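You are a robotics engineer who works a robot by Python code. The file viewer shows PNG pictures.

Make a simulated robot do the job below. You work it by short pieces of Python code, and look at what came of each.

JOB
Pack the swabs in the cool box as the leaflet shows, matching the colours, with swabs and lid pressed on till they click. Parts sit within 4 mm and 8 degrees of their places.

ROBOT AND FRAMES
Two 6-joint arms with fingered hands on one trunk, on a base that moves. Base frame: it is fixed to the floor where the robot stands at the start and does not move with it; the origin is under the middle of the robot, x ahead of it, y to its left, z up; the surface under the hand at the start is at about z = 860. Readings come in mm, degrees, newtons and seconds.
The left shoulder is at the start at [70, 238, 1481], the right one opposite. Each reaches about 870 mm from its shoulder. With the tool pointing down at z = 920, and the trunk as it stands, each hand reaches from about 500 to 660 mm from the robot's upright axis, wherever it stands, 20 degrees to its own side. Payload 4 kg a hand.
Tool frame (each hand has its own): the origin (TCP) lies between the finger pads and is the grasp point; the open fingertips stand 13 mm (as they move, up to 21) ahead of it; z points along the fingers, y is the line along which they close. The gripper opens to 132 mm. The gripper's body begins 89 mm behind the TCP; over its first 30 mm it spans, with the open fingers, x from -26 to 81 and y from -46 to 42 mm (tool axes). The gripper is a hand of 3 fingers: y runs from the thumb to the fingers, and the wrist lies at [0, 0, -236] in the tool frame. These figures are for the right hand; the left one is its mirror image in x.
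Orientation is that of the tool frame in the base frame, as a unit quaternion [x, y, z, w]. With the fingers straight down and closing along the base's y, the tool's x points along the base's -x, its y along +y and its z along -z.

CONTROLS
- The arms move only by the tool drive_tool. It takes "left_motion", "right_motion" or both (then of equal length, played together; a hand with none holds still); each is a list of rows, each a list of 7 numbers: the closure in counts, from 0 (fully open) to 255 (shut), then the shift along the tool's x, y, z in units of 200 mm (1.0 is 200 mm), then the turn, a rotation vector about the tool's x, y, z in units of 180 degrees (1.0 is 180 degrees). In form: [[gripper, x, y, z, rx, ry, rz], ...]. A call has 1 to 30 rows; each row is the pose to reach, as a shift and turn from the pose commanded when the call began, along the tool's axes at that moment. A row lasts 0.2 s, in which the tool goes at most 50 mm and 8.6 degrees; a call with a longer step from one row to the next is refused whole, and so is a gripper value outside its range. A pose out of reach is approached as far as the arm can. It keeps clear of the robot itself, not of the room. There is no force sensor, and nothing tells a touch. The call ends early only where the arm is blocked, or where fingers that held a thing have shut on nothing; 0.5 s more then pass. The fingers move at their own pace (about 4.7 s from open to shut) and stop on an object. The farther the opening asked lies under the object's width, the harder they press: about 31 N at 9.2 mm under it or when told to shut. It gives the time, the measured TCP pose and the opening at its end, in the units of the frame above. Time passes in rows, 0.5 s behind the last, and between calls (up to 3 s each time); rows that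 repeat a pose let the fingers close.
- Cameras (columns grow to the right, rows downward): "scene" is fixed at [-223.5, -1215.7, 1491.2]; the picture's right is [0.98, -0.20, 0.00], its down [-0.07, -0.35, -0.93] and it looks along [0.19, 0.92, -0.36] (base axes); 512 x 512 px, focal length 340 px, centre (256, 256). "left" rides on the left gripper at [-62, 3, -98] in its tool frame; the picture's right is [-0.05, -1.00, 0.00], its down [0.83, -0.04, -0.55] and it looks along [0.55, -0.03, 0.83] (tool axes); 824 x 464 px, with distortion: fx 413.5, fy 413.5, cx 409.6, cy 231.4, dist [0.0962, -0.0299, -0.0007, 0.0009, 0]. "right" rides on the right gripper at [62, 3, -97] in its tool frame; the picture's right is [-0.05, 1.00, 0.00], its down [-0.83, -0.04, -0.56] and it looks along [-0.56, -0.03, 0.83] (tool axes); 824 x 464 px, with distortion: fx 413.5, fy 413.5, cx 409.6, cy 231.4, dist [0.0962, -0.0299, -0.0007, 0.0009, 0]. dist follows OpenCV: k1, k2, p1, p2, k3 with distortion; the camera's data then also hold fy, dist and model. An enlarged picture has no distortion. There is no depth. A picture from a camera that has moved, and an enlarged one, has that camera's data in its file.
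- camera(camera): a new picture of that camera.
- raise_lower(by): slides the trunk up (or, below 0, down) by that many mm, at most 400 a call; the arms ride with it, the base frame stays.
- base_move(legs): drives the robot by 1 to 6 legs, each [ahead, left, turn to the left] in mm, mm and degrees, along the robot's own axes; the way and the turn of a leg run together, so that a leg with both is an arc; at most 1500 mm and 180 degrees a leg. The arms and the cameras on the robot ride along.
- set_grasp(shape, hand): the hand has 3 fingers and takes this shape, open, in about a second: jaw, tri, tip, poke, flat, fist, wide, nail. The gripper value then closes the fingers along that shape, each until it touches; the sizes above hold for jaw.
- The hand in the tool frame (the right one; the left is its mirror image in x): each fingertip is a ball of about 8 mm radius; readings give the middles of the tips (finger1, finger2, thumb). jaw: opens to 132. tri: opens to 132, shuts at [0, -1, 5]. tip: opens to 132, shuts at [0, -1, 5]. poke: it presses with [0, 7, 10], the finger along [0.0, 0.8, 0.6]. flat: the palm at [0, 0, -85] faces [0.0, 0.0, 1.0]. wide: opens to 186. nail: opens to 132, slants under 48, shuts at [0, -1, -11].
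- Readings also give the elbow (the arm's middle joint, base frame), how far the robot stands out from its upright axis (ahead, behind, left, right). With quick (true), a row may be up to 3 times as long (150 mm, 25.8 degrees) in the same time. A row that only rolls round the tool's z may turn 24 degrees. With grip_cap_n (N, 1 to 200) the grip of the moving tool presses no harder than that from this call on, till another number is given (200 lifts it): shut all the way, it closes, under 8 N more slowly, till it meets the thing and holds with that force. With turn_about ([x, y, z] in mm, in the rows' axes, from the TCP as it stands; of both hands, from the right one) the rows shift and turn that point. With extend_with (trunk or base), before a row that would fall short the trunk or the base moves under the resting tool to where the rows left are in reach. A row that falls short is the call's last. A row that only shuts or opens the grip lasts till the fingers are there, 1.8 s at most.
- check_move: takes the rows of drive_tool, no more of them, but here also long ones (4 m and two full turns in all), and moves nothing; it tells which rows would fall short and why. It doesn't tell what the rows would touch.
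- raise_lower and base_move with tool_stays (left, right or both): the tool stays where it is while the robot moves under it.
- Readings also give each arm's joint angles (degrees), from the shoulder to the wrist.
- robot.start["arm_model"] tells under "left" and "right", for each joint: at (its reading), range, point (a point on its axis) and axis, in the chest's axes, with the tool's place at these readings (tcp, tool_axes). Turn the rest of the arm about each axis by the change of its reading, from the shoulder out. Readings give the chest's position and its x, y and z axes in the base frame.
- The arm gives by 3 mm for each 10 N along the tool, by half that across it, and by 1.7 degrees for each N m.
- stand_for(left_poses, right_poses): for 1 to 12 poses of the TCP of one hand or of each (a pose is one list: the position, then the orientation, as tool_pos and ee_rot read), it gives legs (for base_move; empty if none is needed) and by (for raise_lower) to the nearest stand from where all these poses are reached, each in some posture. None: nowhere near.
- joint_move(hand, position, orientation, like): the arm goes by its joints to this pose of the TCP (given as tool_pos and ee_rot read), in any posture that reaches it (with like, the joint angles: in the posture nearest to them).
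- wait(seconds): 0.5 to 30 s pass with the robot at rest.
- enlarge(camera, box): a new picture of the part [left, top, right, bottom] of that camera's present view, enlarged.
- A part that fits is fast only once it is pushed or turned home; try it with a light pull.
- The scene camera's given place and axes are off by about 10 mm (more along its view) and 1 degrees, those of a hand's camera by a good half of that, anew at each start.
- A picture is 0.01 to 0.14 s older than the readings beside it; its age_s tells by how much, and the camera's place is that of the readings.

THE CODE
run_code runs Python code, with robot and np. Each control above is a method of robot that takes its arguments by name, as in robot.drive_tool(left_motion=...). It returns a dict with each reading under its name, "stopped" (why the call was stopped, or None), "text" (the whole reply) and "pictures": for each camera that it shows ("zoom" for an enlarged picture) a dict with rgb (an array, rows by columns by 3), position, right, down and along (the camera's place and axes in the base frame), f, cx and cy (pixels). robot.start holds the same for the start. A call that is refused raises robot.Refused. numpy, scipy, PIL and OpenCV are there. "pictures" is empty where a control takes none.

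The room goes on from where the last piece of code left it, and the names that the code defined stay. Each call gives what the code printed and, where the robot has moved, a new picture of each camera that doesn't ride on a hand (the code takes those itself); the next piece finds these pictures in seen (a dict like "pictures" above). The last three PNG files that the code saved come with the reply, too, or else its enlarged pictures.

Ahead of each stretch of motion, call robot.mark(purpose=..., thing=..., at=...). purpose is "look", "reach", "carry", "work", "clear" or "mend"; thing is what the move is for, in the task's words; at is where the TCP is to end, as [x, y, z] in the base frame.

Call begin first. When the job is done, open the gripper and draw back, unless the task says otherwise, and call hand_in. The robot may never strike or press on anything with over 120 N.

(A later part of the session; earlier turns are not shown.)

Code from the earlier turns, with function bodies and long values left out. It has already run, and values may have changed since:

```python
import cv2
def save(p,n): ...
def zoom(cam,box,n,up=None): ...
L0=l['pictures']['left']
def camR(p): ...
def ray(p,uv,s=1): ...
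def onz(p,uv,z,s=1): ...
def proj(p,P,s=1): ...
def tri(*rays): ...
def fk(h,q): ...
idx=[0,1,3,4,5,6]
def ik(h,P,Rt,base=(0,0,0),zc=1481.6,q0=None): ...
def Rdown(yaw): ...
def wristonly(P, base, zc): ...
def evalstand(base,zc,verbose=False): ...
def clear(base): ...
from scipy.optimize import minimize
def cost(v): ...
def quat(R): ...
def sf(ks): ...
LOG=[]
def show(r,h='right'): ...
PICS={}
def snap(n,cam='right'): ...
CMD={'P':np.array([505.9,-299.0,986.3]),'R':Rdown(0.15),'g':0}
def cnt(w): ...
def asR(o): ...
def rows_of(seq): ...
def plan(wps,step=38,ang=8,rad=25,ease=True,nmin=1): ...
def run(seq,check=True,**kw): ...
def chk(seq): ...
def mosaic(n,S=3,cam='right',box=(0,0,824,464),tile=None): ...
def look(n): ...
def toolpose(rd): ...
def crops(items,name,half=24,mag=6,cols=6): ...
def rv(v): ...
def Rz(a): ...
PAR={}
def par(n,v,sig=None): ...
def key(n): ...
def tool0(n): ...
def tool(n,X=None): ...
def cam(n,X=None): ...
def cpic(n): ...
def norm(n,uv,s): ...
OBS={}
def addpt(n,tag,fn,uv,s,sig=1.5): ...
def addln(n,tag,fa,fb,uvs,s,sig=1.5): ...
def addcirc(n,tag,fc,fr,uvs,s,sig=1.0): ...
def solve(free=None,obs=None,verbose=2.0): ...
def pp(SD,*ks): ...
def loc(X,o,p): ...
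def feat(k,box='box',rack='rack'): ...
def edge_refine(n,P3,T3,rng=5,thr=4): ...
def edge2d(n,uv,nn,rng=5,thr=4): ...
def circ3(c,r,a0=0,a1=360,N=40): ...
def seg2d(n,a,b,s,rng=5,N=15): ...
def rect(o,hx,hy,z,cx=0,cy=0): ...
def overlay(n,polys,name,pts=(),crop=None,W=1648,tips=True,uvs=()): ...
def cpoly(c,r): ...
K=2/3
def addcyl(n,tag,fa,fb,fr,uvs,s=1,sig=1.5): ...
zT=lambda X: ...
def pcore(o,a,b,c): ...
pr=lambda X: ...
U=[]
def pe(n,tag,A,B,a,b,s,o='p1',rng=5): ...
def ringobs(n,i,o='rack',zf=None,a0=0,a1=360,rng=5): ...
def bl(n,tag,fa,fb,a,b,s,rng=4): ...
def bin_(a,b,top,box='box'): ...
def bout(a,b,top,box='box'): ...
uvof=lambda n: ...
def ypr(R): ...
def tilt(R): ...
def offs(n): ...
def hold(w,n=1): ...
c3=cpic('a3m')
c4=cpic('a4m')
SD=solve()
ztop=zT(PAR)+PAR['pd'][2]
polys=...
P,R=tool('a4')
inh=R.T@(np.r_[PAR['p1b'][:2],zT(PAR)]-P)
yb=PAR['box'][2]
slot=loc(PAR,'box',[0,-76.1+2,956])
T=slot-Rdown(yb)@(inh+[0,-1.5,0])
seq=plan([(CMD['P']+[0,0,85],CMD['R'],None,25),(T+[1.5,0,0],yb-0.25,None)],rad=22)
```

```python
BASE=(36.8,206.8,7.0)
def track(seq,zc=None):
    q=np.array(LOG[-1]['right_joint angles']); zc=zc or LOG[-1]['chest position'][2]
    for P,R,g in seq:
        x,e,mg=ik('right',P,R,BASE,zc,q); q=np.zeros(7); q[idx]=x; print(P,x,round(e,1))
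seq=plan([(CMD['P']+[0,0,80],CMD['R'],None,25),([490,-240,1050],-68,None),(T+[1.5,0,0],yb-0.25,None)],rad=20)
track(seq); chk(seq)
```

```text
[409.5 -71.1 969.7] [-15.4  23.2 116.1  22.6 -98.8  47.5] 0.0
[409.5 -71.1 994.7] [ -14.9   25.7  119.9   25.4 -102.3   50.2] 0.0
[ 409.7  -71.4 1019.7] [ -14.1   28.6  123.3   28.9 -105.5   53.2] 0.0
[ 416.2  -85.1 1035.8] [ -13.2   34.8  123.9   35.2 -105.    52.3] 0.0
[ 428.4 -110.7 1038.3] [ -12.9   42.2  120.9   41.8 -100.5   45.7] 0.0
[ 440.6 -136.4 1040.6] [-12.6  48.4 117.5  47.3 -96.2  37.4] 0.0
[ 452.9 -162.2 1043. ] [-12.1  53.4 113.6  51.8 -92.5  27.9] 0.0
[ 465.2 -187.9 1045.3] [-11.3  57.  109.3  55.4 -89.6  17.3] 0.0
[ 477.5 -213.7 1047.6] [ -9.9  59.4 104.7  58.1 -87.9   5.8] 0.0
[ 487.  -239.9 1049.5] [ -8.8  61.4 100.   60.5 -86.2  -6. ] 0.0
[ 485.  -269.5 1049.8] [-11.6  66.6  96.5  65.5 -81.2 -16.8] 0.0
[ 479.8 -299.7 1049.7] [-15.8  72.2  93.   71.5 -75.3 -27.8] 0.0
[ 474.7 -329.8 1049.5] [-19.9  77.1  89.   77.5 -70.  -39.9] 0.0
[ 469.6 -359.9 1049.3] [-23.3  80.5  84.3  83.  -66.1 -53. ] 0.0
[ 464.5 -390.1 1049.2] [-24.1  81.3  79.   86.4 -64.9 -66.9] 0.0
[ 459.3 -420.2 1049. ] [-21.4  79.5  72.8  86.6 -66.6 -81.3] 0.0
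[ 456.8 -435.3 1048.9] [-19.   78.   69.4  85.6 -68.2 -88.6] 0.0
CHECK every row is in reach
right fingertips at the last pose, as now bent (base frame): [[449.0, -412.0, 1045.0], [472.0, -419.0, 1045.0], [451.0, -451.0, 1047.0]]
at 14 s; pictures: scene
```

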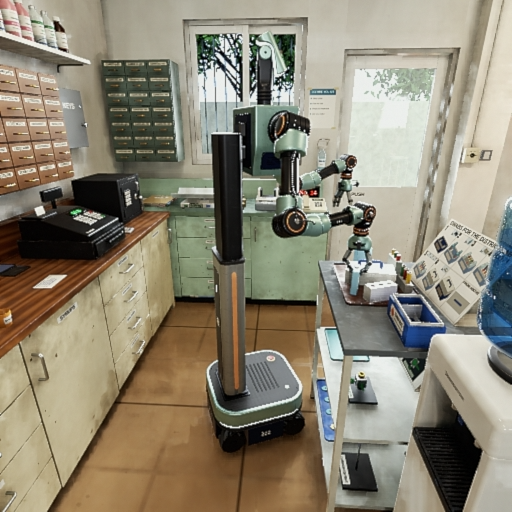

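```python
seq=plan([(CMD['P']+[0,0,82],CMD['R'],None,25),([492,-250,1050],-66,None),(T+[1.5,0,0],yb-0.25,None)],rad=22)
r=run(seq); look('a6'); PICS['sb6']=dict(zoom('scene',[380,265,465,350],'s.png',2))
```

```text
t 18.3 stop None pos [457.0, -434.5, 1048.6] yaw/p/r [-16.33, 0.11, 0.02] w 23.6 q [-18.9, 77.9, 0.0, 69.3, 85.6, -68.2, -88.6] tips [[12.3, 18.7, 5.1], [-12.2, 19.1, 5.3], [-0.1, -17.8, 3.3]] chest [40.5, 204.8, 1481.5] base [36.8, 206.8, 6.9]
  rows 18 cmd [ 456.8 -435.3 1048.9] read-cmd [ 0.2  0.8 -0.3]
at 18 s; pictures: scene, a6.png, s.png
```

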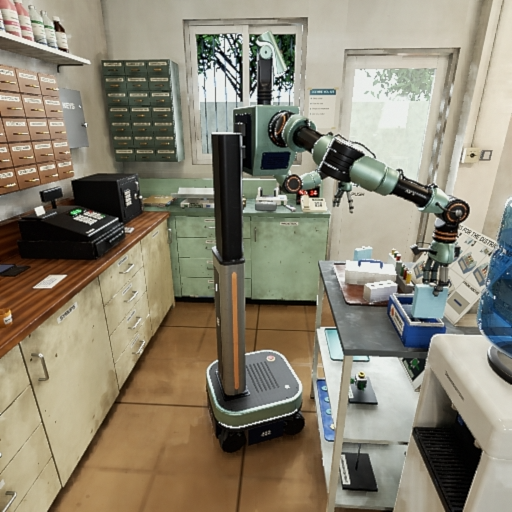

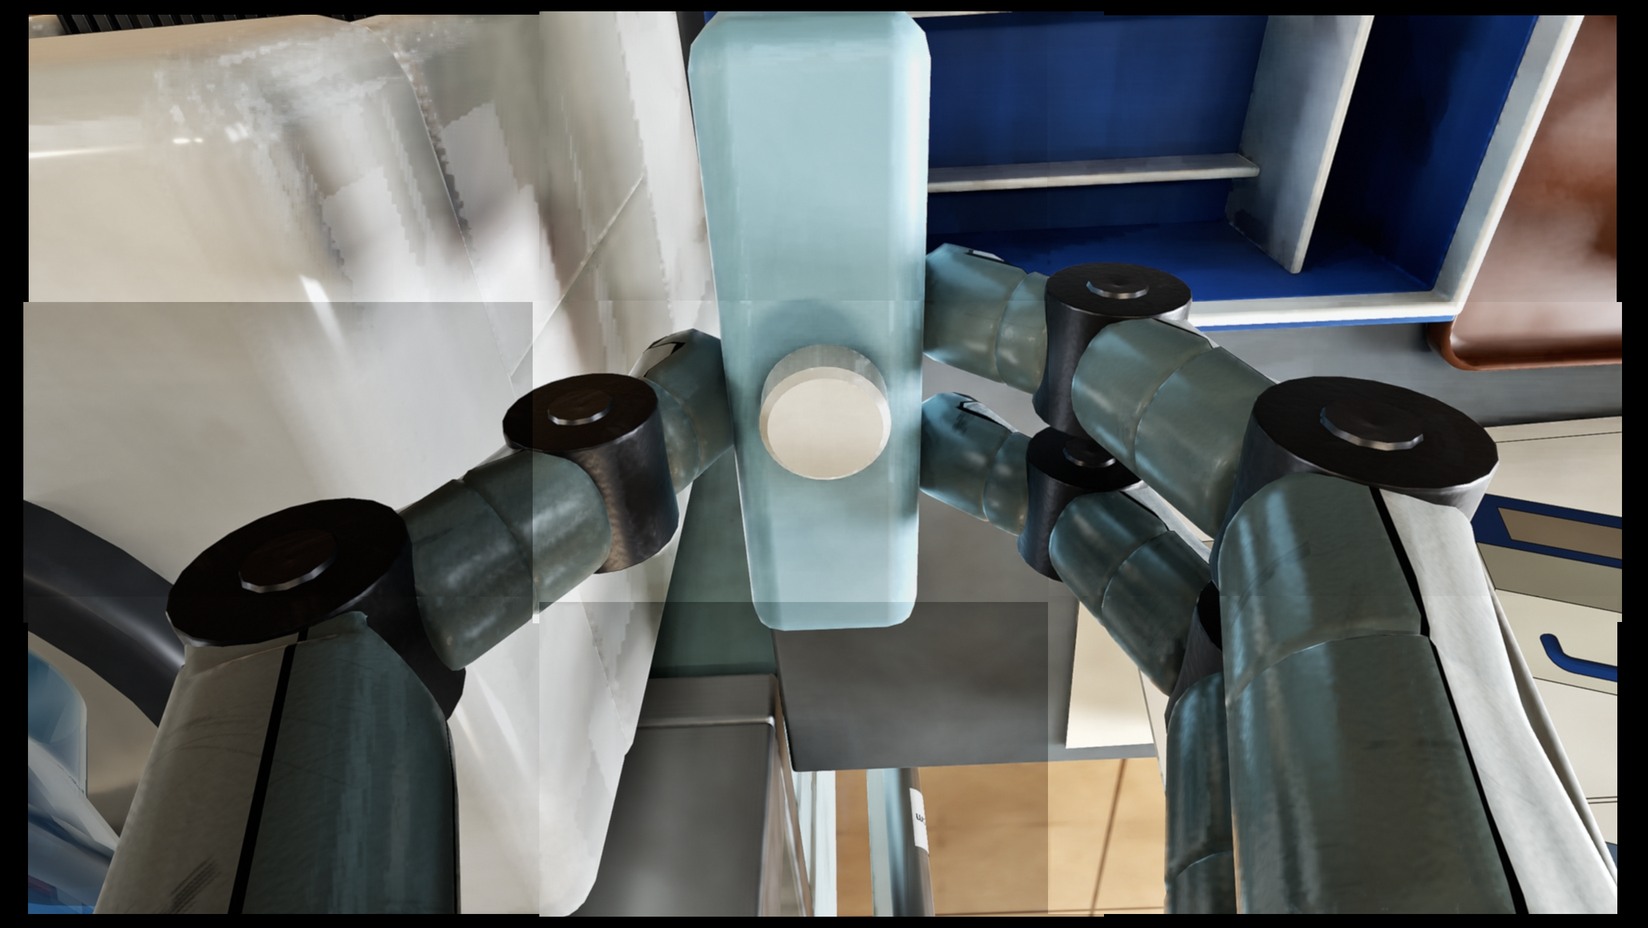

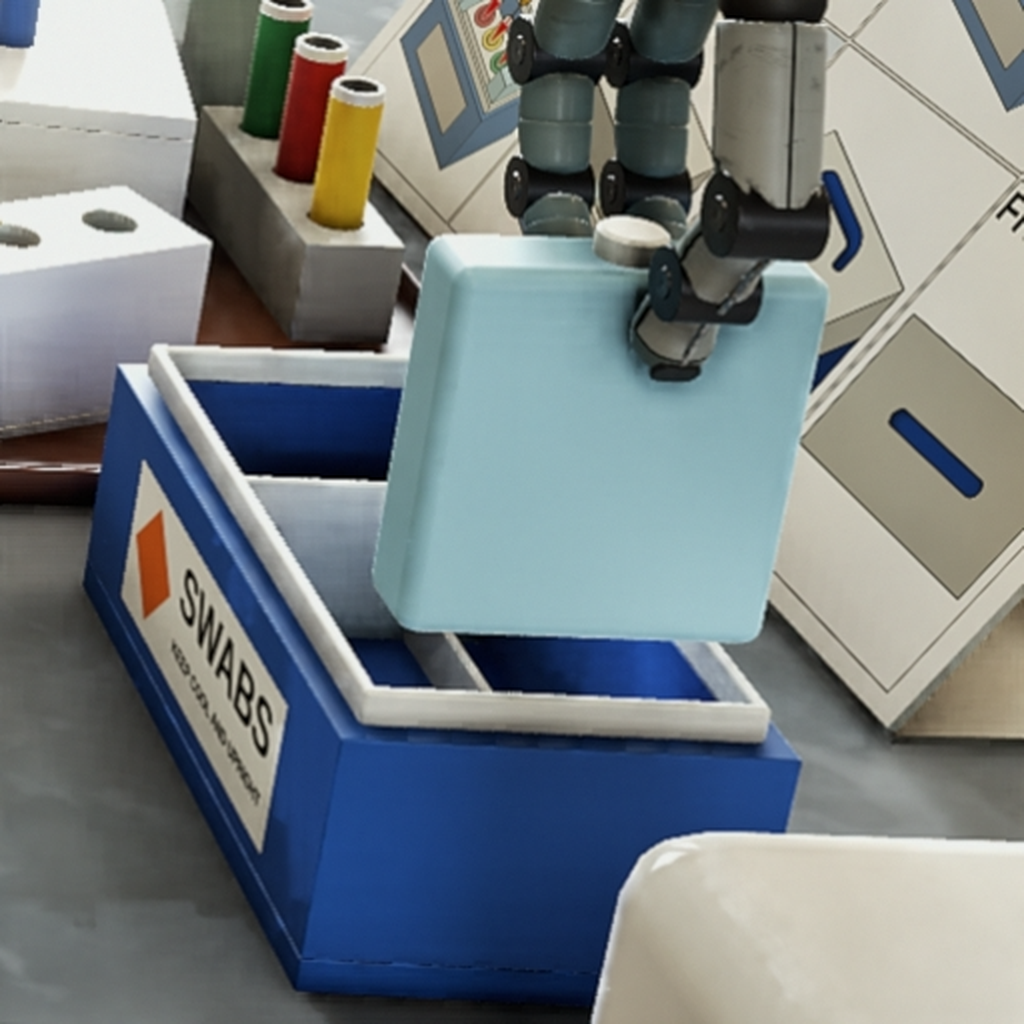

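```python
def hl(X,o,p): h=X[o]; return h[:3]+rv([h[3],h[4],0])@Rz(h[5])@np.array(p,float)
def hcore(o,a,b,c): return lambda X: hl(X,o,[a*(X['pd'][0]-X['pr'][0]),b*(X['pd'][1]-X['pr'][0]),(X['pd'][2]-X['pr'][0] if c else X['pr'][0])])
def addcyl2(n,tag,fa,fb,fr,uvs,inside,s=1,sig=1.5):
    """silhouette of a rounded edge; inside: pixel known to lie on the object's side of it"""
    cam(n); x=norm(n,uvs,s); x=np.c_[x,np.ones(len(x))]; w=PICS[n]['f']*s/sig*min(1,np.sqrt(2/len(x)))
    o,R=cam(n); xi=R@np.r_[norm(n,inside,s)[0],1]; sgn=np.sign(np.cross(R@x.mean(0),fb(PAR)-fa(PAR))@xi)
    def res(X,C):
        o,R=C; a=fa(X); b=fb(X); nn=np.cross(x@R.T,b-a); nn/=np.linalg.norm(nn,axis=1)[:,None]
        return (nn@(a-o)*sgn-fr(X))/(((a+b)/2-o)@R[:,2])*w
    OBS[(n,tag)]=res
def he(n,tag,o,A,B,a,b,s,ins,rng=5):
    u=seg2d(n,a,b,s,rng); U.append((n,u)); addcyl2(n,tag,hcore(o,*A),hcore(o,*B),pr,u,np.array(ins)/s,1,1.5 if n[0]!='s' else 0.8)
def pts(n,d,s,sig=None,**kw):
    for k,uv in d.items(): addpt(n,k,feat(k,**kw),uv,s,sig or (2.5 if n[0]=='s' else 1.5))
def inbox(P,box='box'): b=PAR[box]; return Rz(b[2]).T@(np.array(P)-[b[0],b[1],0])
def held_pack_hand(n,o,L=((691,90),(753,590)),Rr=((930,80),(916,590)),E=((790,630),(885,628)),cap=(825,427)):
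    he(n,'pl',o,(-1,-1,1),(1,-1,1),*L,K,(825,300),rng=7); he(n,'pr',o,(-1,1,1),(1,1,1),*Rr,K,(825,300),rng=7); he(n,'pe',o,(1,-1,1),(1,1,1),*E,K,(825,300),rng=7)
    addpt(n,'cap',lambda X:hl(X,o,[0,0,X['pcap'][1]]),cap,K,2)
par('h6',[451,-433,956,0,0,-16])
held_pack_hand('a6m','h6',cap=(825,429))
pts('a6m',{'dL+':(1296,272),'rib+L':(1257,170)},K)
bl('a6m','i1',bin_(1,1,0),bin_(1,-1,0),(1210,300),(1420,292),K)
bl('a6m','i2',bin_(1,1,0),bin_(-1,1,0),(1533,25),(1440,275),K)
bl('a6m','o1',bout(1,1,1),bout(-1,1,1),(1578,25),(1472,290),K)
bl('a6m','o2',bout(1,1,1),bout(1,-1,1),(1210,326),(1440,317),K)
ins=(600,450)
he('sb6','v1','h6',(-1,1,0),(-1,1,1),(424,270),(376,555),2,ins)
he('sb6','v2','h6',(1,-1,0),(1,-1,1),(824,320),(766,610),2,ins)
he('sb6','b1','h6',(-1,-1,0),(1,-1,0),(470,634),(735,642),2,ins)
he('sb6','b2','h6',(-1,-1,0),(-1,1,0),(379,593),(397,622),2,ins)
he('sb6','t1','h6',(-1,1,1),(1,1,1),(450,235),(585,237),2,ins)
pts('sb6',{'sh-+':(118,364),'sh--':(342,738),'sh+-':(802,760),'bo--':(296,990),'bo-+':(83,583),'r3':(915,315),'r2':(801,441),'r1':(957,598),'fc':(888,692)},2)
bl('sb6','o1',bout(-1,-1,0),bout(1,-1,0),(376,725),(756,740),2)
bl('sb6','i1',bin_(-1,-1,1),bin_(1,-1,1),(506,692),(706,699),2)
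SD=solve(); pp(SD,'mount','zt','box','bw','pd','h6','pose_a6','scene')
print('bottom',inbox(hl(PAR,'h6',[0,0,0])),'top',inbox(hl(PAR,'h6',[0,0,PAR['pd'][2]])),'offs',offs('a6'))
c6=cpic('a6m'); 
for zz in (864,867,870): print(zz,inbox(onz(c6,(1228,221),zz,K)),inbox(onz(cpic('a1m'),(648,443),zz,K)))
```

```text
rms 0.34
  big ('a4m', 'ring1') 2.8
  big ('sb6', 'v2') 2.7
mount [-4.0, -0.36, -1.21, 0.5, -0.73, -0.22] +- [0.68, 0.64, 2.44, 0.08, 0.08, 0.18]
zt [859.19] +- [2.42]
box [471.21, -361.94, -16.03] +- [0.67, 0.68, 0.19]
bw [45.01, 90.18, 48.58, 93.43, 83.43] +- [0.19, 0.37, 0.21, 0.37, 0.52]
pd [43.02, 12.92, 99.13] +- [0.26, 0.08, 0.49]
h6 [452.91, -434.91, 956.12, -1.05, -0.24, -16.42] +- [1.06, 1.17, 2.46, 0.58, 0.38, 0.26]
pose_a6 [0.27, 0.18, 0.24, 0.04, -0.0, 0.01] +- [0.45, 0.44, 0.43, 0.08, 0.07, 0.07]
scene [3.7, 5.91, 1.56, -0.16, 0.01, 0.49] +- [4.48, 4.07, 3.64, 0.1, 0.1, 0.19]
bottom [  2.6 -75.2 956.1] top [   1.7  -73.6 1055.2] offs (array([-0.4, -0.5,  0.1]), array([ 0.1,  0.2, -0.1]))
864 [ 47.2  63.2 864. ] [ 45.8 -62.1 864. ]
867 [ 46.1  61.8 867. ] [ 44.9 -60.2 867. ]
870 [ 45.1  60.4 870. ] [ 43.9 -58.4 870. ]
at 18 s; pictures: none, as the robot has not moved
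```

```python
def hR(o): h=PAR[o]; return rv([h[3],h[4],0])@Rz(h[5])
def want(o,P,yaw,ref=None):
    """commanded tool pose that brings held thing o (measured at commanded pose ref) to P, upright with yaw"""
    Pc,Rc=ref or (CMD['P'],CMD['R']); D=Rz(yaw)@hR(o).T
    return np.array(P)+D@(Pc-PAR[o][:3]),D@Rc
yb=PAR['box'][2]
w1=want('h6',loc(PAR,'box',[0,-75.0,948]),yb); w2=want('h6',loc(PAR,'box',[0,-75.8,925]),yb)
r=run(plan([(*w1,None,10),(*w2,None,9)],rad=3)); look('a7'); PICS['sb7']=dict(zoom('scene',[380,265,465,350],'s.png',2))
```

```text
t 19.8 stop None pos [453.1, -435.1, 1017.9] yaw/p/r [-15.88, 0.77, 1.15] w 22.9 q [-10.4, 69.2, 0.0, 64.1, 76.5, -72.5, -92.9] tips [[12.3, 18.7, 5.1], [-12.2, 19.1, 5.3], [0.2, -18.7, 2.8]] chest [40.5, 204.7, 1481.5] base [36.8, 206.8, 6.9]
  rows 5 cmd [ 454.5 -436.9 1017.7] read-cmd [-1.4  1.8  0.2]
at 20 s; pictures: scene, a7.png, s.png
```

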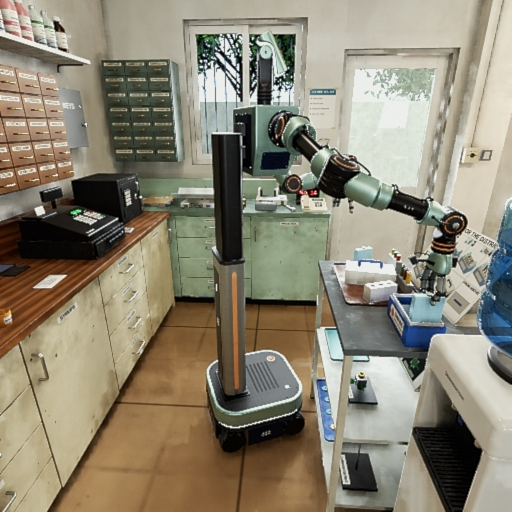

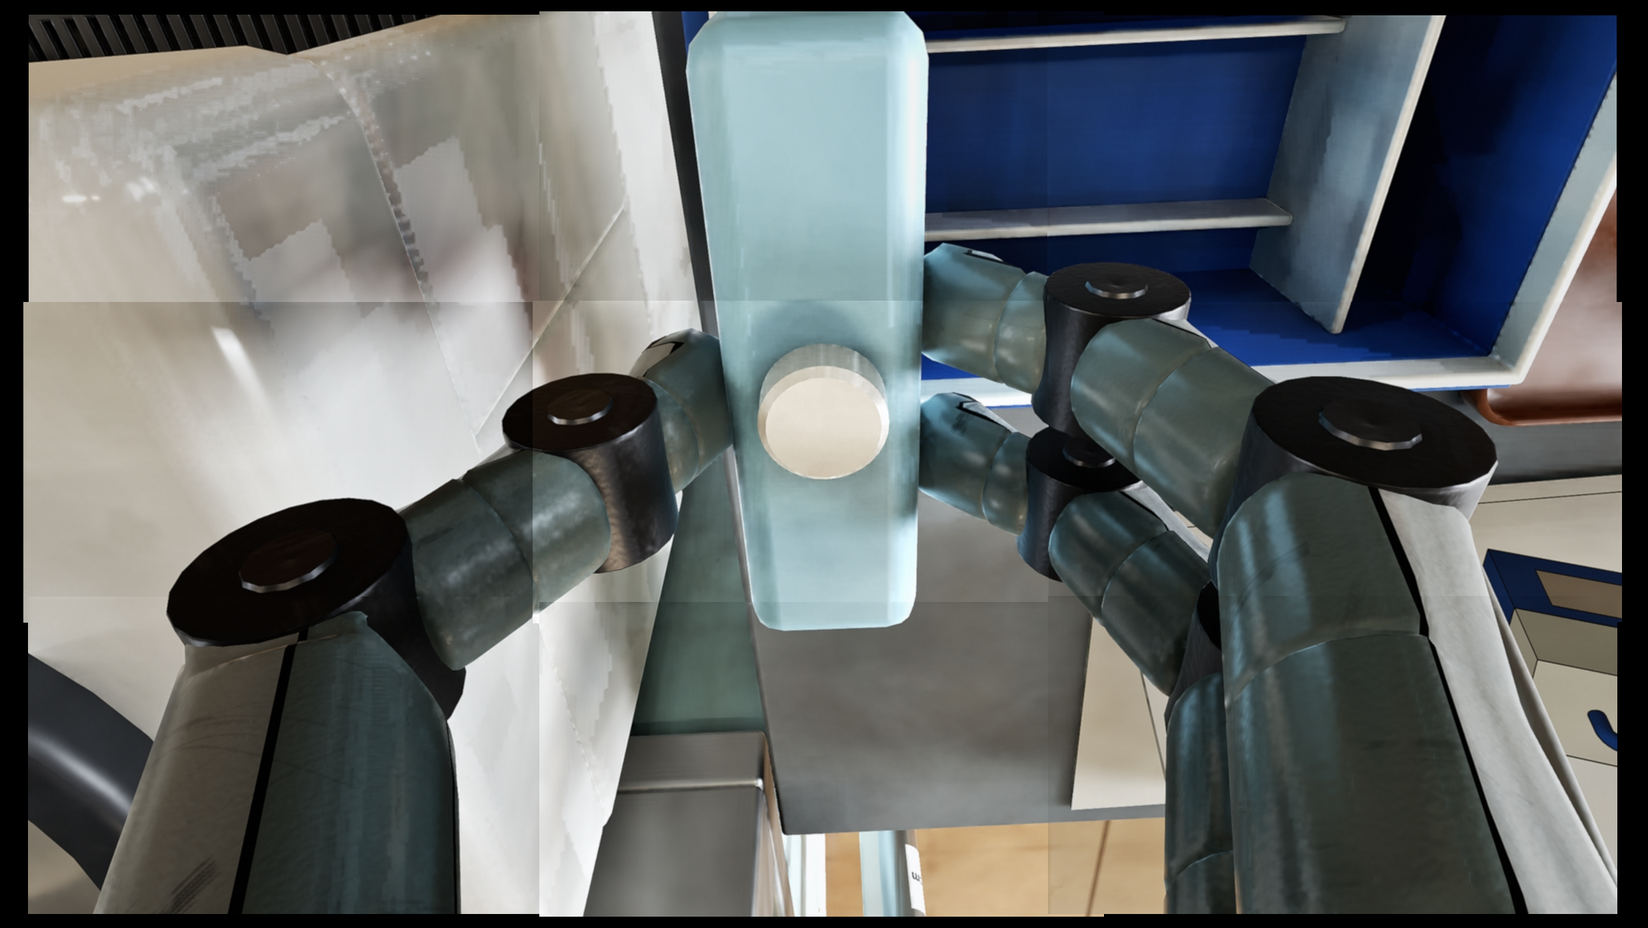

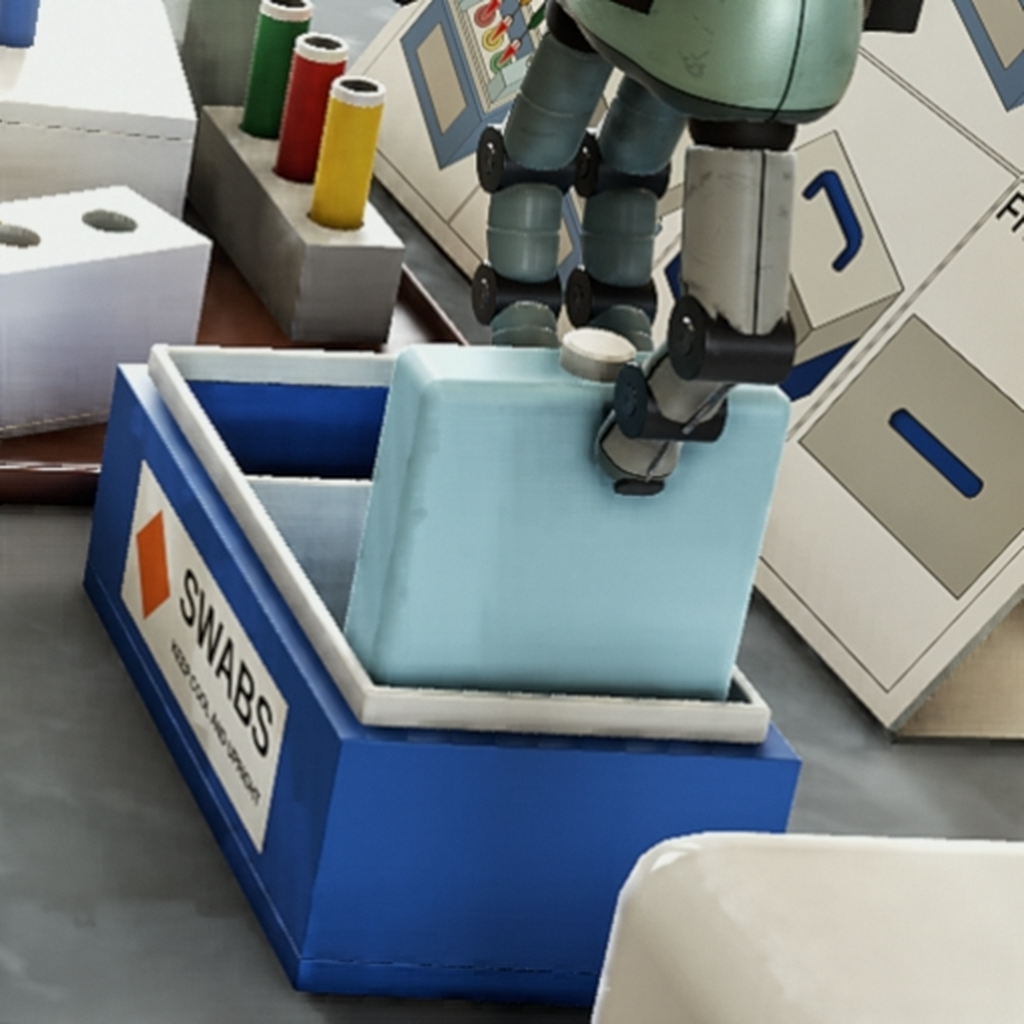

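```python
par('h7',[450,-434,925,0,0,-16])
# the pack's pose in the hand is nearly the same as before
def tie(n1,o1,n2,o2,sp=0.4,sa=0.3):
    def res(X,C):
        out=[]
        for n,o in((n1,o1),(n2,o2)):
            P,R=tool(n,X); h=X[o]; out.append((R.T@(hl(X,o,[0,0,90])-P),R.T@rv([h[3],h[4],0])@Rz(h[5])))
        return np.r_[(out[0][0]-out[1][0])/sp,np.degrees(cv2.Rodrigues(out[0][1].T@out[1][1])[0][:,0])/sa]
    OBS[(n2,'tie')]=res
held_pack_hand('a7m','h7',L=((689,90),(752,590)),Rr=((928,80),(916,590)),cap=(823.5,428.5)); tie('a6m','h6','a7m','h7')
pts('a7m',{'dL+':(1338,332),'rib+L':(1291,218),'rib-L':(1342,26)},K)
bl('a7m','i1',bin_(1,1,0),bin_(1,-1,0),(1270,364),(1480,356),K)
bl('a7m','i2',bin_(1,1,0),bin_(-1,1,0),(1608,90),(1497,345),K)
bl('a7m','o1',bout(1,1,1),bout(-1,1,1),(1610,203),(1528,370),K)
ins=(600,560)
he('sb7','v1','h7',(-1,1,0),(-1,1,1),(393,380),(348,610),2,ins)
he('sb7','v2','h7',(1,-1,0),(1,-1,1),(787,425),(737,660),2,ins)
he('sb7','t1','h7',(-1,1,1),(1,1,1),(420,344),(555,348),2,ins)
SD=solve(); pp(SD,'mount','box','h7','pose_a7')
print('bottom',inbox(hl(PAR,'h7',[0,0,0])),'top',inbox(hl(PAR,'h7',[0,0,PAR['pd'][2]])),'offs',offs('a7'))
```

```text
rms 0.33
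  big ('a4m', 'ring1') 2.8
  big ('sb6', 'v2') 2.8
mount [-3.86, -0.5, -1.45, 0.49, -0.73, -0.15] +- [0.67, 0.64, 2.45, 0.08, 0.08, 0.17]
box [470.89, -362.22, -16.09] +- [0.59, 0.61, 0.18]
h7 [448.76, -433.34, 925.72, 0.07, 0.11, -15.93] +- [0.96, 1.06, 2.47, 0.5, 0.35, 0.23]
pose_a7 [0.36, 0.15, 0.44, 0.02, -0.03, -0.01] +- [0.4, 0.39, 0.4, 0.07, 0.07, 0.07]
bottom [ -1.6 -74.5 925.7] top [  -1.3  -74.5 1025. ] offs (array([-1.5,  1.1,  0.8]), array([ 0.2,  0.5, -0. ]))
at 20 s; pictures: none, as the robot has not moved
```

```python
yb=PAR['box'][2]
w1=want('h7',loc(PAR,'box',[-0.2,-76.5,921]),yb); w2=want('h7',loc(PAR,'box',[-0.2,-76.5,912]),yb); w3=want('h7',loc(PAR,'box',[-0.2,-76.4,867.3]),yb)
r=run(plan([(*w1,None,5),(*w2,None,7),(*w3,None,13)],rad=2)); look('a8'); PICS['sb8']=dict(zoom('scene',[380,265,465,350],'s.png',2))
```

```text
t 21.7 stop None pos [454.8, -436.8, 962.1] yaw/p/r [-15.99, 0.31, 1.09] w 22.2 q [0.5, 58.1, 0.0, 52.4, 64.4, -72.2, -100.5] tips [[12.0, 18.3, 4.9], [-11.9, 18.0, 4.6], [0.2, -19.3, 3.8]] chest [40.4, 205.2, 1481.5] base [36.8, 206.8, 6.9]
  rows 7 cmd [ 455.1 -439.   959.3] read-cmd [-0.3  2.2  2.8]
at 22 s; pictures: scene, a8.png, s.png
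```

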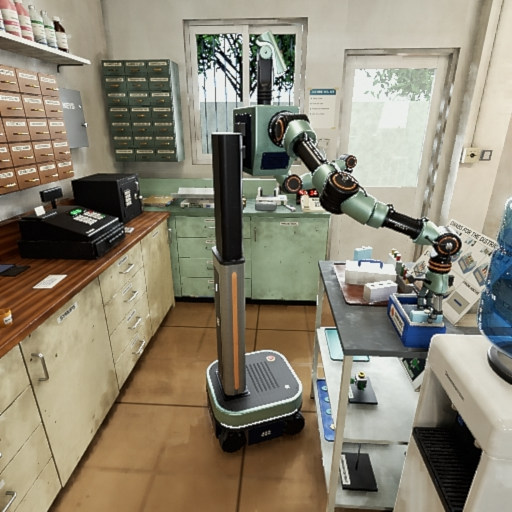

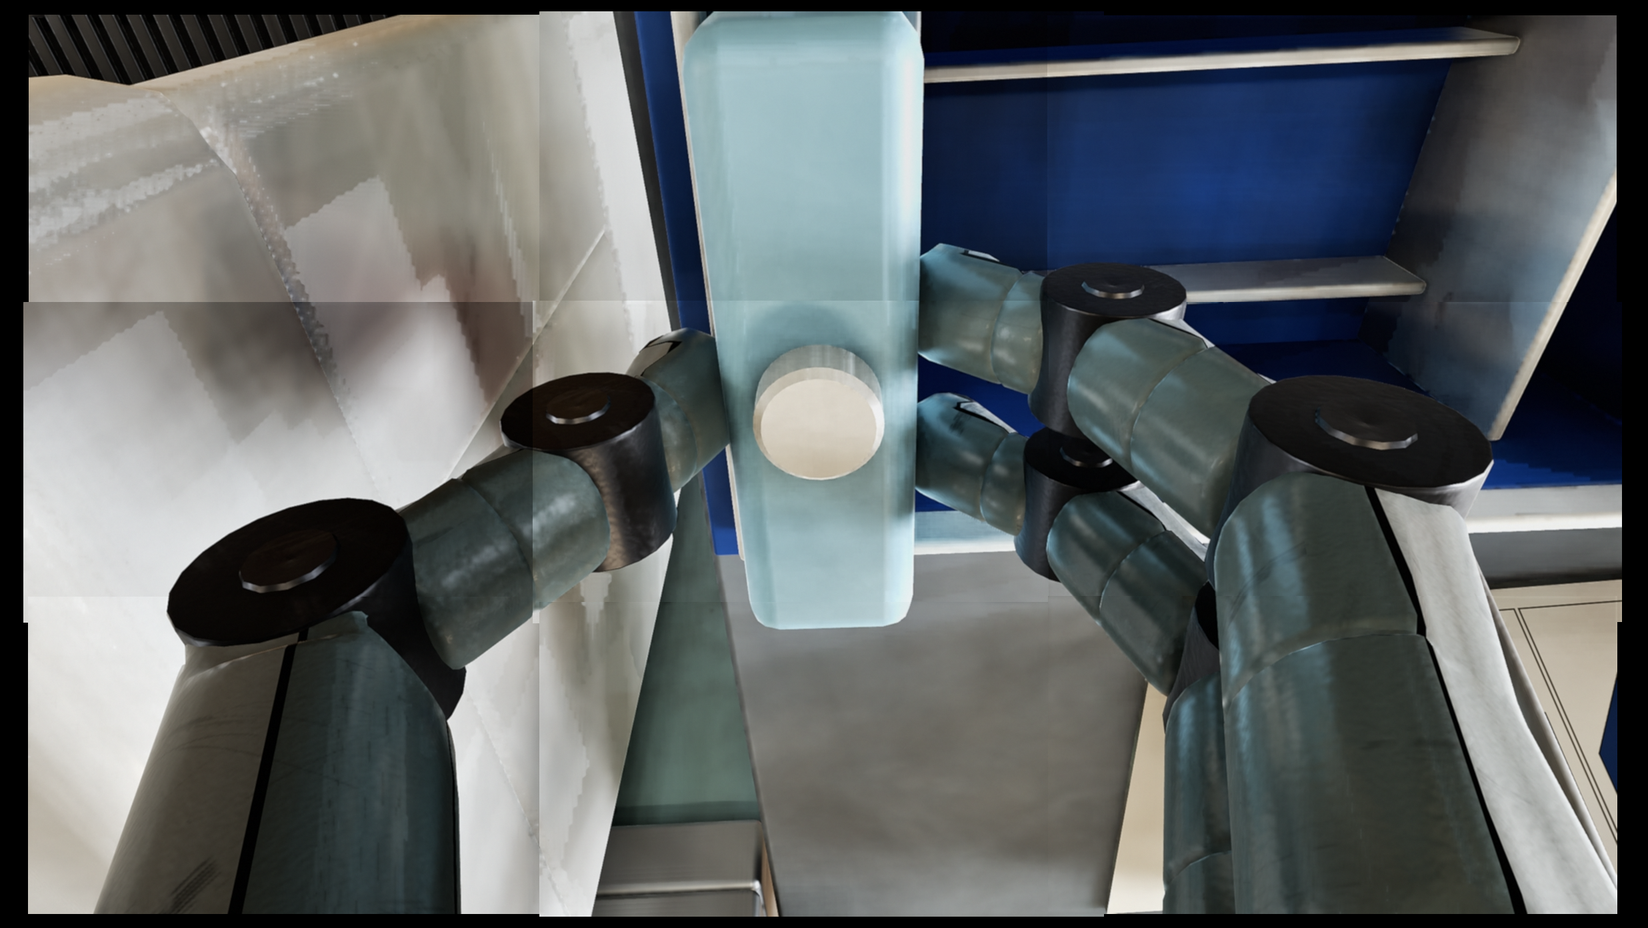

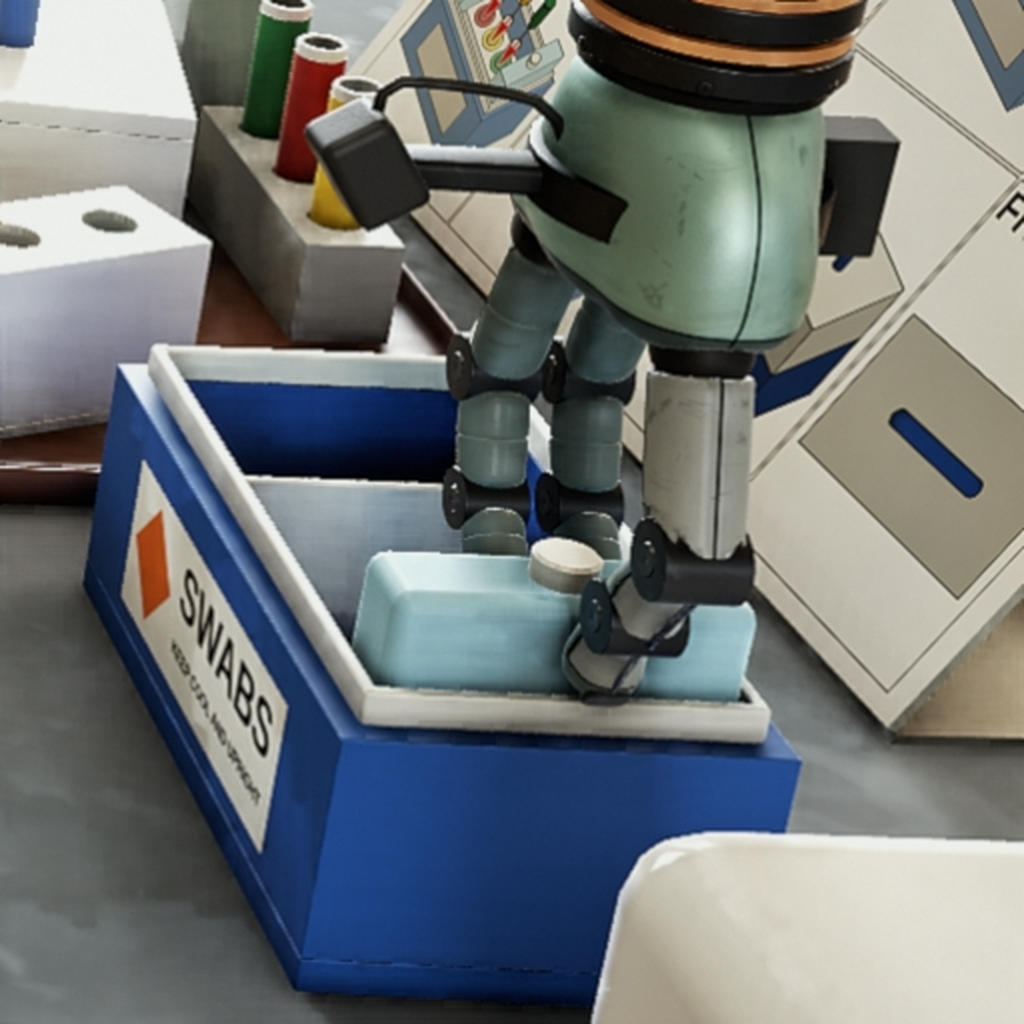

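```python
print(tri(ray(cpic('sp2'),(344,143),2),ray(L0,(450,108))), onz(cpic('sp2'),(344,143),970,2))
robot.mark(purpose='clear',thing='first ice pack',at=(CMD['P']+[0,0,45]).tolist())
r=run(hold(40))
robot.mark(purpose='reach',thing='second ice pack',at=[547,135,957])
seq=plan([(CMD['P']+[2,4,48],-16,50,22),([540,-130,1015],-2,60,46),([545,133,1002],11,60,46)],rad=28)
c=chk(seq)
if 'every row is in reach' in c['text']:
    r=run(seq); look('a9'); PICS['sp9']=dict(zoom('scene',[335,225,420,310],'s.png',2)); PICS['sb9']=dict(zoom('scene',[380,265,465,350],'s2.png',2))
```

```text
(array([547.1, 137.1, 970.7]), [3.7, 3.7]) [546.1 142.7 970. ]
t 23.6 stop None pos [454.3, -437.4, 960.2] yaw/p/r [-15.87, 0.31, 1.09] w 39.6 q [0.9, 57.9, 0.0, 51.9, 64.1, -72.2, -100.9] tips [[11.9, 28.0, 4.9], [-12.5, 27.1, 4.6], [-0.1, -28.7, 3.8]] chest [40.2, 205.3, 1481.5] base [36.8, 206.8, 6.9]
  rows 1 cmd [ 455.1 -439.   959.3] read-cmd [-0.8  1.6  0.9]
CHECK right hand would fall short: row 15, 16 (row 15: the arm would meet the robot's body; short by 28.0 mm and 1.0 degrees; no clear posture reaches the last pose from here; it does with the base 71.0 mm ahead and 71.0 to the left; it does with the tool turned by [8.0, 12.0, 0.0] degrees about the base axes; with extend_with the robot looks for a place from which the rows are in reach)
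right fingertips at the last pose, as now bent (base frame): [[525.0, 160.0, 999.0], [549.0, 164.0, 999.0], [548.0, 106.0, 1000.0]]
at 24 s; pictures: scene
```

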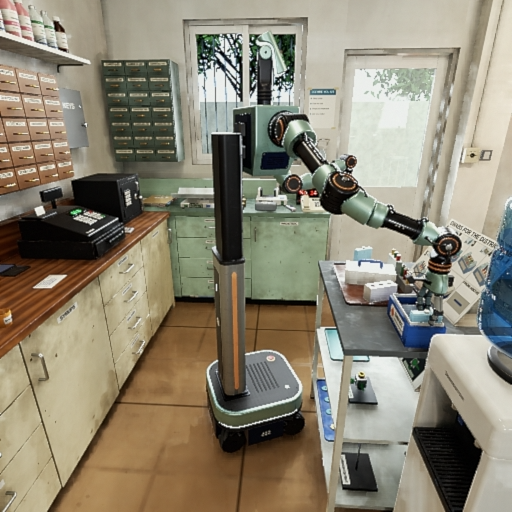

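```python
track(seq[-4:])
poses={'p2':([547,138,957],11),'p2u':([547,135,1035],11),'b1':([492,-289,960],-16),'b1u':([492,-289,1050],-16),
'rack':([474,-147,917],6),'racku':([474,-147,1010],6),'s2':([660,75,955],-106),'s2u':([660,75,1050],-106),
'lid':([510,5,950],-28),'lidu':([520,0,1035],-28),'bc':([471,-362,921],-106),'bcu':([471,-362,1075],-106),'bg':([461,-397,940],-106),'bgu':([461,-397,1055],-106),'bru':([481,-327,1055],-106),'mid':([540,-150,1075],-70)}
def ev2(base,zc,verbose=False):
    out=[]
    for k,(P,yw) in poses.items():
        q0=[-5,60,0,75,62,-75,-120-yw] if k[0]=='b' else [16,9,0,86,9,-102,-90-yw]
        q,e,mg=ik('right',P,Rdown(yw),base,zc,q0=q0)
        m=min(q[1]+8,(82-q[1])*0.5,(q[2]-22)*0.4,q[4]+114) if e<1 else -8-e
        out.append(m)
        if verbose: print(k,q,round(e,1),round(m,1))
    return np.array(out)
def cost(v): return -ev2(v,1481).min()+max(0,55-clear(v))*0.5
s=minimize(cost,[65,280,3],method='Nelder-Mead',options=dict(maxfev=70,initial_simplex=np.array([[65,280,3],[50,280,3],[65,300,3],[65,280,0]])))
print(s.x,s.fun,clear(s.x)); ev2(s.x,1481,True)
```

```text
[ 542.9   22.6 1007.5] [  12.5    1.    95.8    1.  -108.5  -88.4] 0.0
[ 543.7   66.8 1005.3] [  13.5   -6.7   93.7   -6.8 -107.3  -91.2] 0.0
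[ 544.6  110.9 1003.1] [  14.7  -13.6   90.4  -13.6 -105.2  -93. ] 0.0
[ 545.  133. 1002.] [  15.3  -16.8   88.4  -16.7 -103.9  -93.5] 0.0
[ 38.5 285.    7.1] -1.3060880504392003 85.65181093640706
p2 [ 12.4  -4.7  86.6  -4.7 -99.2 -93.6] 0.0 3.3
p2u [  14.9   -5.1   97.7   -5.3 -112.7  -94.6] 0.0 1.3
b1 [  0.7  53.5  65.   55.8 -76.3 -87.4] 0.0 14.3
b1u [ -9.   69.8  78.7  71.9 -77.4 -77.8] 0.0 6.1
rack [ -6.6  40.2  85.2  40.7 -79.9 -92.1] 0.0 20.9
racku [-11.2  55.3  99.9  54.2 -84.7 -80.8] 0.0 13.3
s2 [ 34.3   5.   53.6   4.1 -88.2  20.1] 0.0 12.6
s2u [  34.7    5.8   70.1    4.9 -105.    21. ] 0.0 9.0
lid [  2.7  17.4  94.8  17.6 -97.4 -53.5] 0.0 16.6
lidu [   6.9   22.4  104.5   23.8 -110.3  -49.1] 0.0 3.7
bc [ 13.7  50.4  36.3  53.2 -69.1 -18.6] 0.0 5.7
bcu [-15.8  79.4  68.4  86.1 -71.6   0.7] 0.0 1.3
bg [ 19.8  52.7  26.6  53.1 -69.1 -26.5] 0.0 1.8
bgu [ -5.4  71.7  57.4  77.3 -75.8  -8.8] 0.0 5.1
bru [-11.5  73.5  73.1  77.5 -74.3   6.2] 0.0 4.2
mid [  7.6  49.8  93.1  50.2 -99.7 -10.5] 0.0 14.3
at 24 s; pictures: none, as the robot has not moved
```

```python
robot.mark(purpose='reach',thing='second ice pack',at=[547,138,957])
seq=plan([(CMD['P']+[2,4,48],-16,50,22),([535,-150,1015],-2,60,46),([543,58,1004],11,60,46)],rad=28)
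c=chk(seq)
assert 'every row is in reach' in c['text']
r=run(seq)
def rebase(r):
    global BASE
    b0=np.array(LOG[-1]['robot x, y, heading']); b1=np.array(r['robot x, y, heading']); D=Rz(b1[2]-b0[2])
    CMD['P']=np.r_[b1[:2],0]+D@(CMD['P']-np.r_[b0[:2],0]); CMD['R']=D@CMD['R']; BASE=tuple(b1)
    r=dict(r); r['cmd']=(CMD['P'].copy(),CMD['R'].copy()); LOG.append(r); show(r); print('read-cmd',np.array(r['right_tool_pos'])-CMD['P'])
rebase(robot.base_move(legs=[[10,78,0]]))
look('a9'); PICS['sp9']=dict(zoom('scene',[335,225,420,310],'s.png',2)); PICS['sb9']=dict(zoom('scene',[380,265,465,350],'s2.png',1))
```

```text
CHECK every row is in reach
right fingertips at the last pose, as now bent (base frame): [[523.0, 85.0, 1001.0], [547.0, 89.0, 1001.0], [546.0, 31.0, 1002.0]]
t 27.5 stop None pos [539.0, 60.8, 1004.7] yaw/p/r [11.25, -0.11, 0.01] w 59.5 q [12.5, -5.3, 0.0, 95.2, -5.4, -107.5, -94.7] tips [[12.4, 37.4, 5.0], [-12.1, 38.2, 5.0], [0.2, -38.2, 3.7]] chest [40.0, 208.3, 1482.6] base [36.8, 206.8, 6.9]
  rows 14 cmd [ 543.   58. 1004.] read-cmd [-4.   2.8  0.7]
t 29.2 stop None pos [539.6, 140.1, 1005.7] yaw/p/r [11.14, 0.22, -0.14] w 59.5 q [12.5, -5.4, 0.0, 95.1, -5.4, -107.5, -94.7] tips [[12.4, 37.4, 5.0], [-12.1, 38.2, 5.0], [0.2, -38.2, 3.7]] chest [41.7, 291.2, 1481.6] base [38.5, 286.0, 7.0]
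read-cmd [-5.4  2.   1.7]
at 29 s; pictures: scene, a9.png, s.png, s2.png
```

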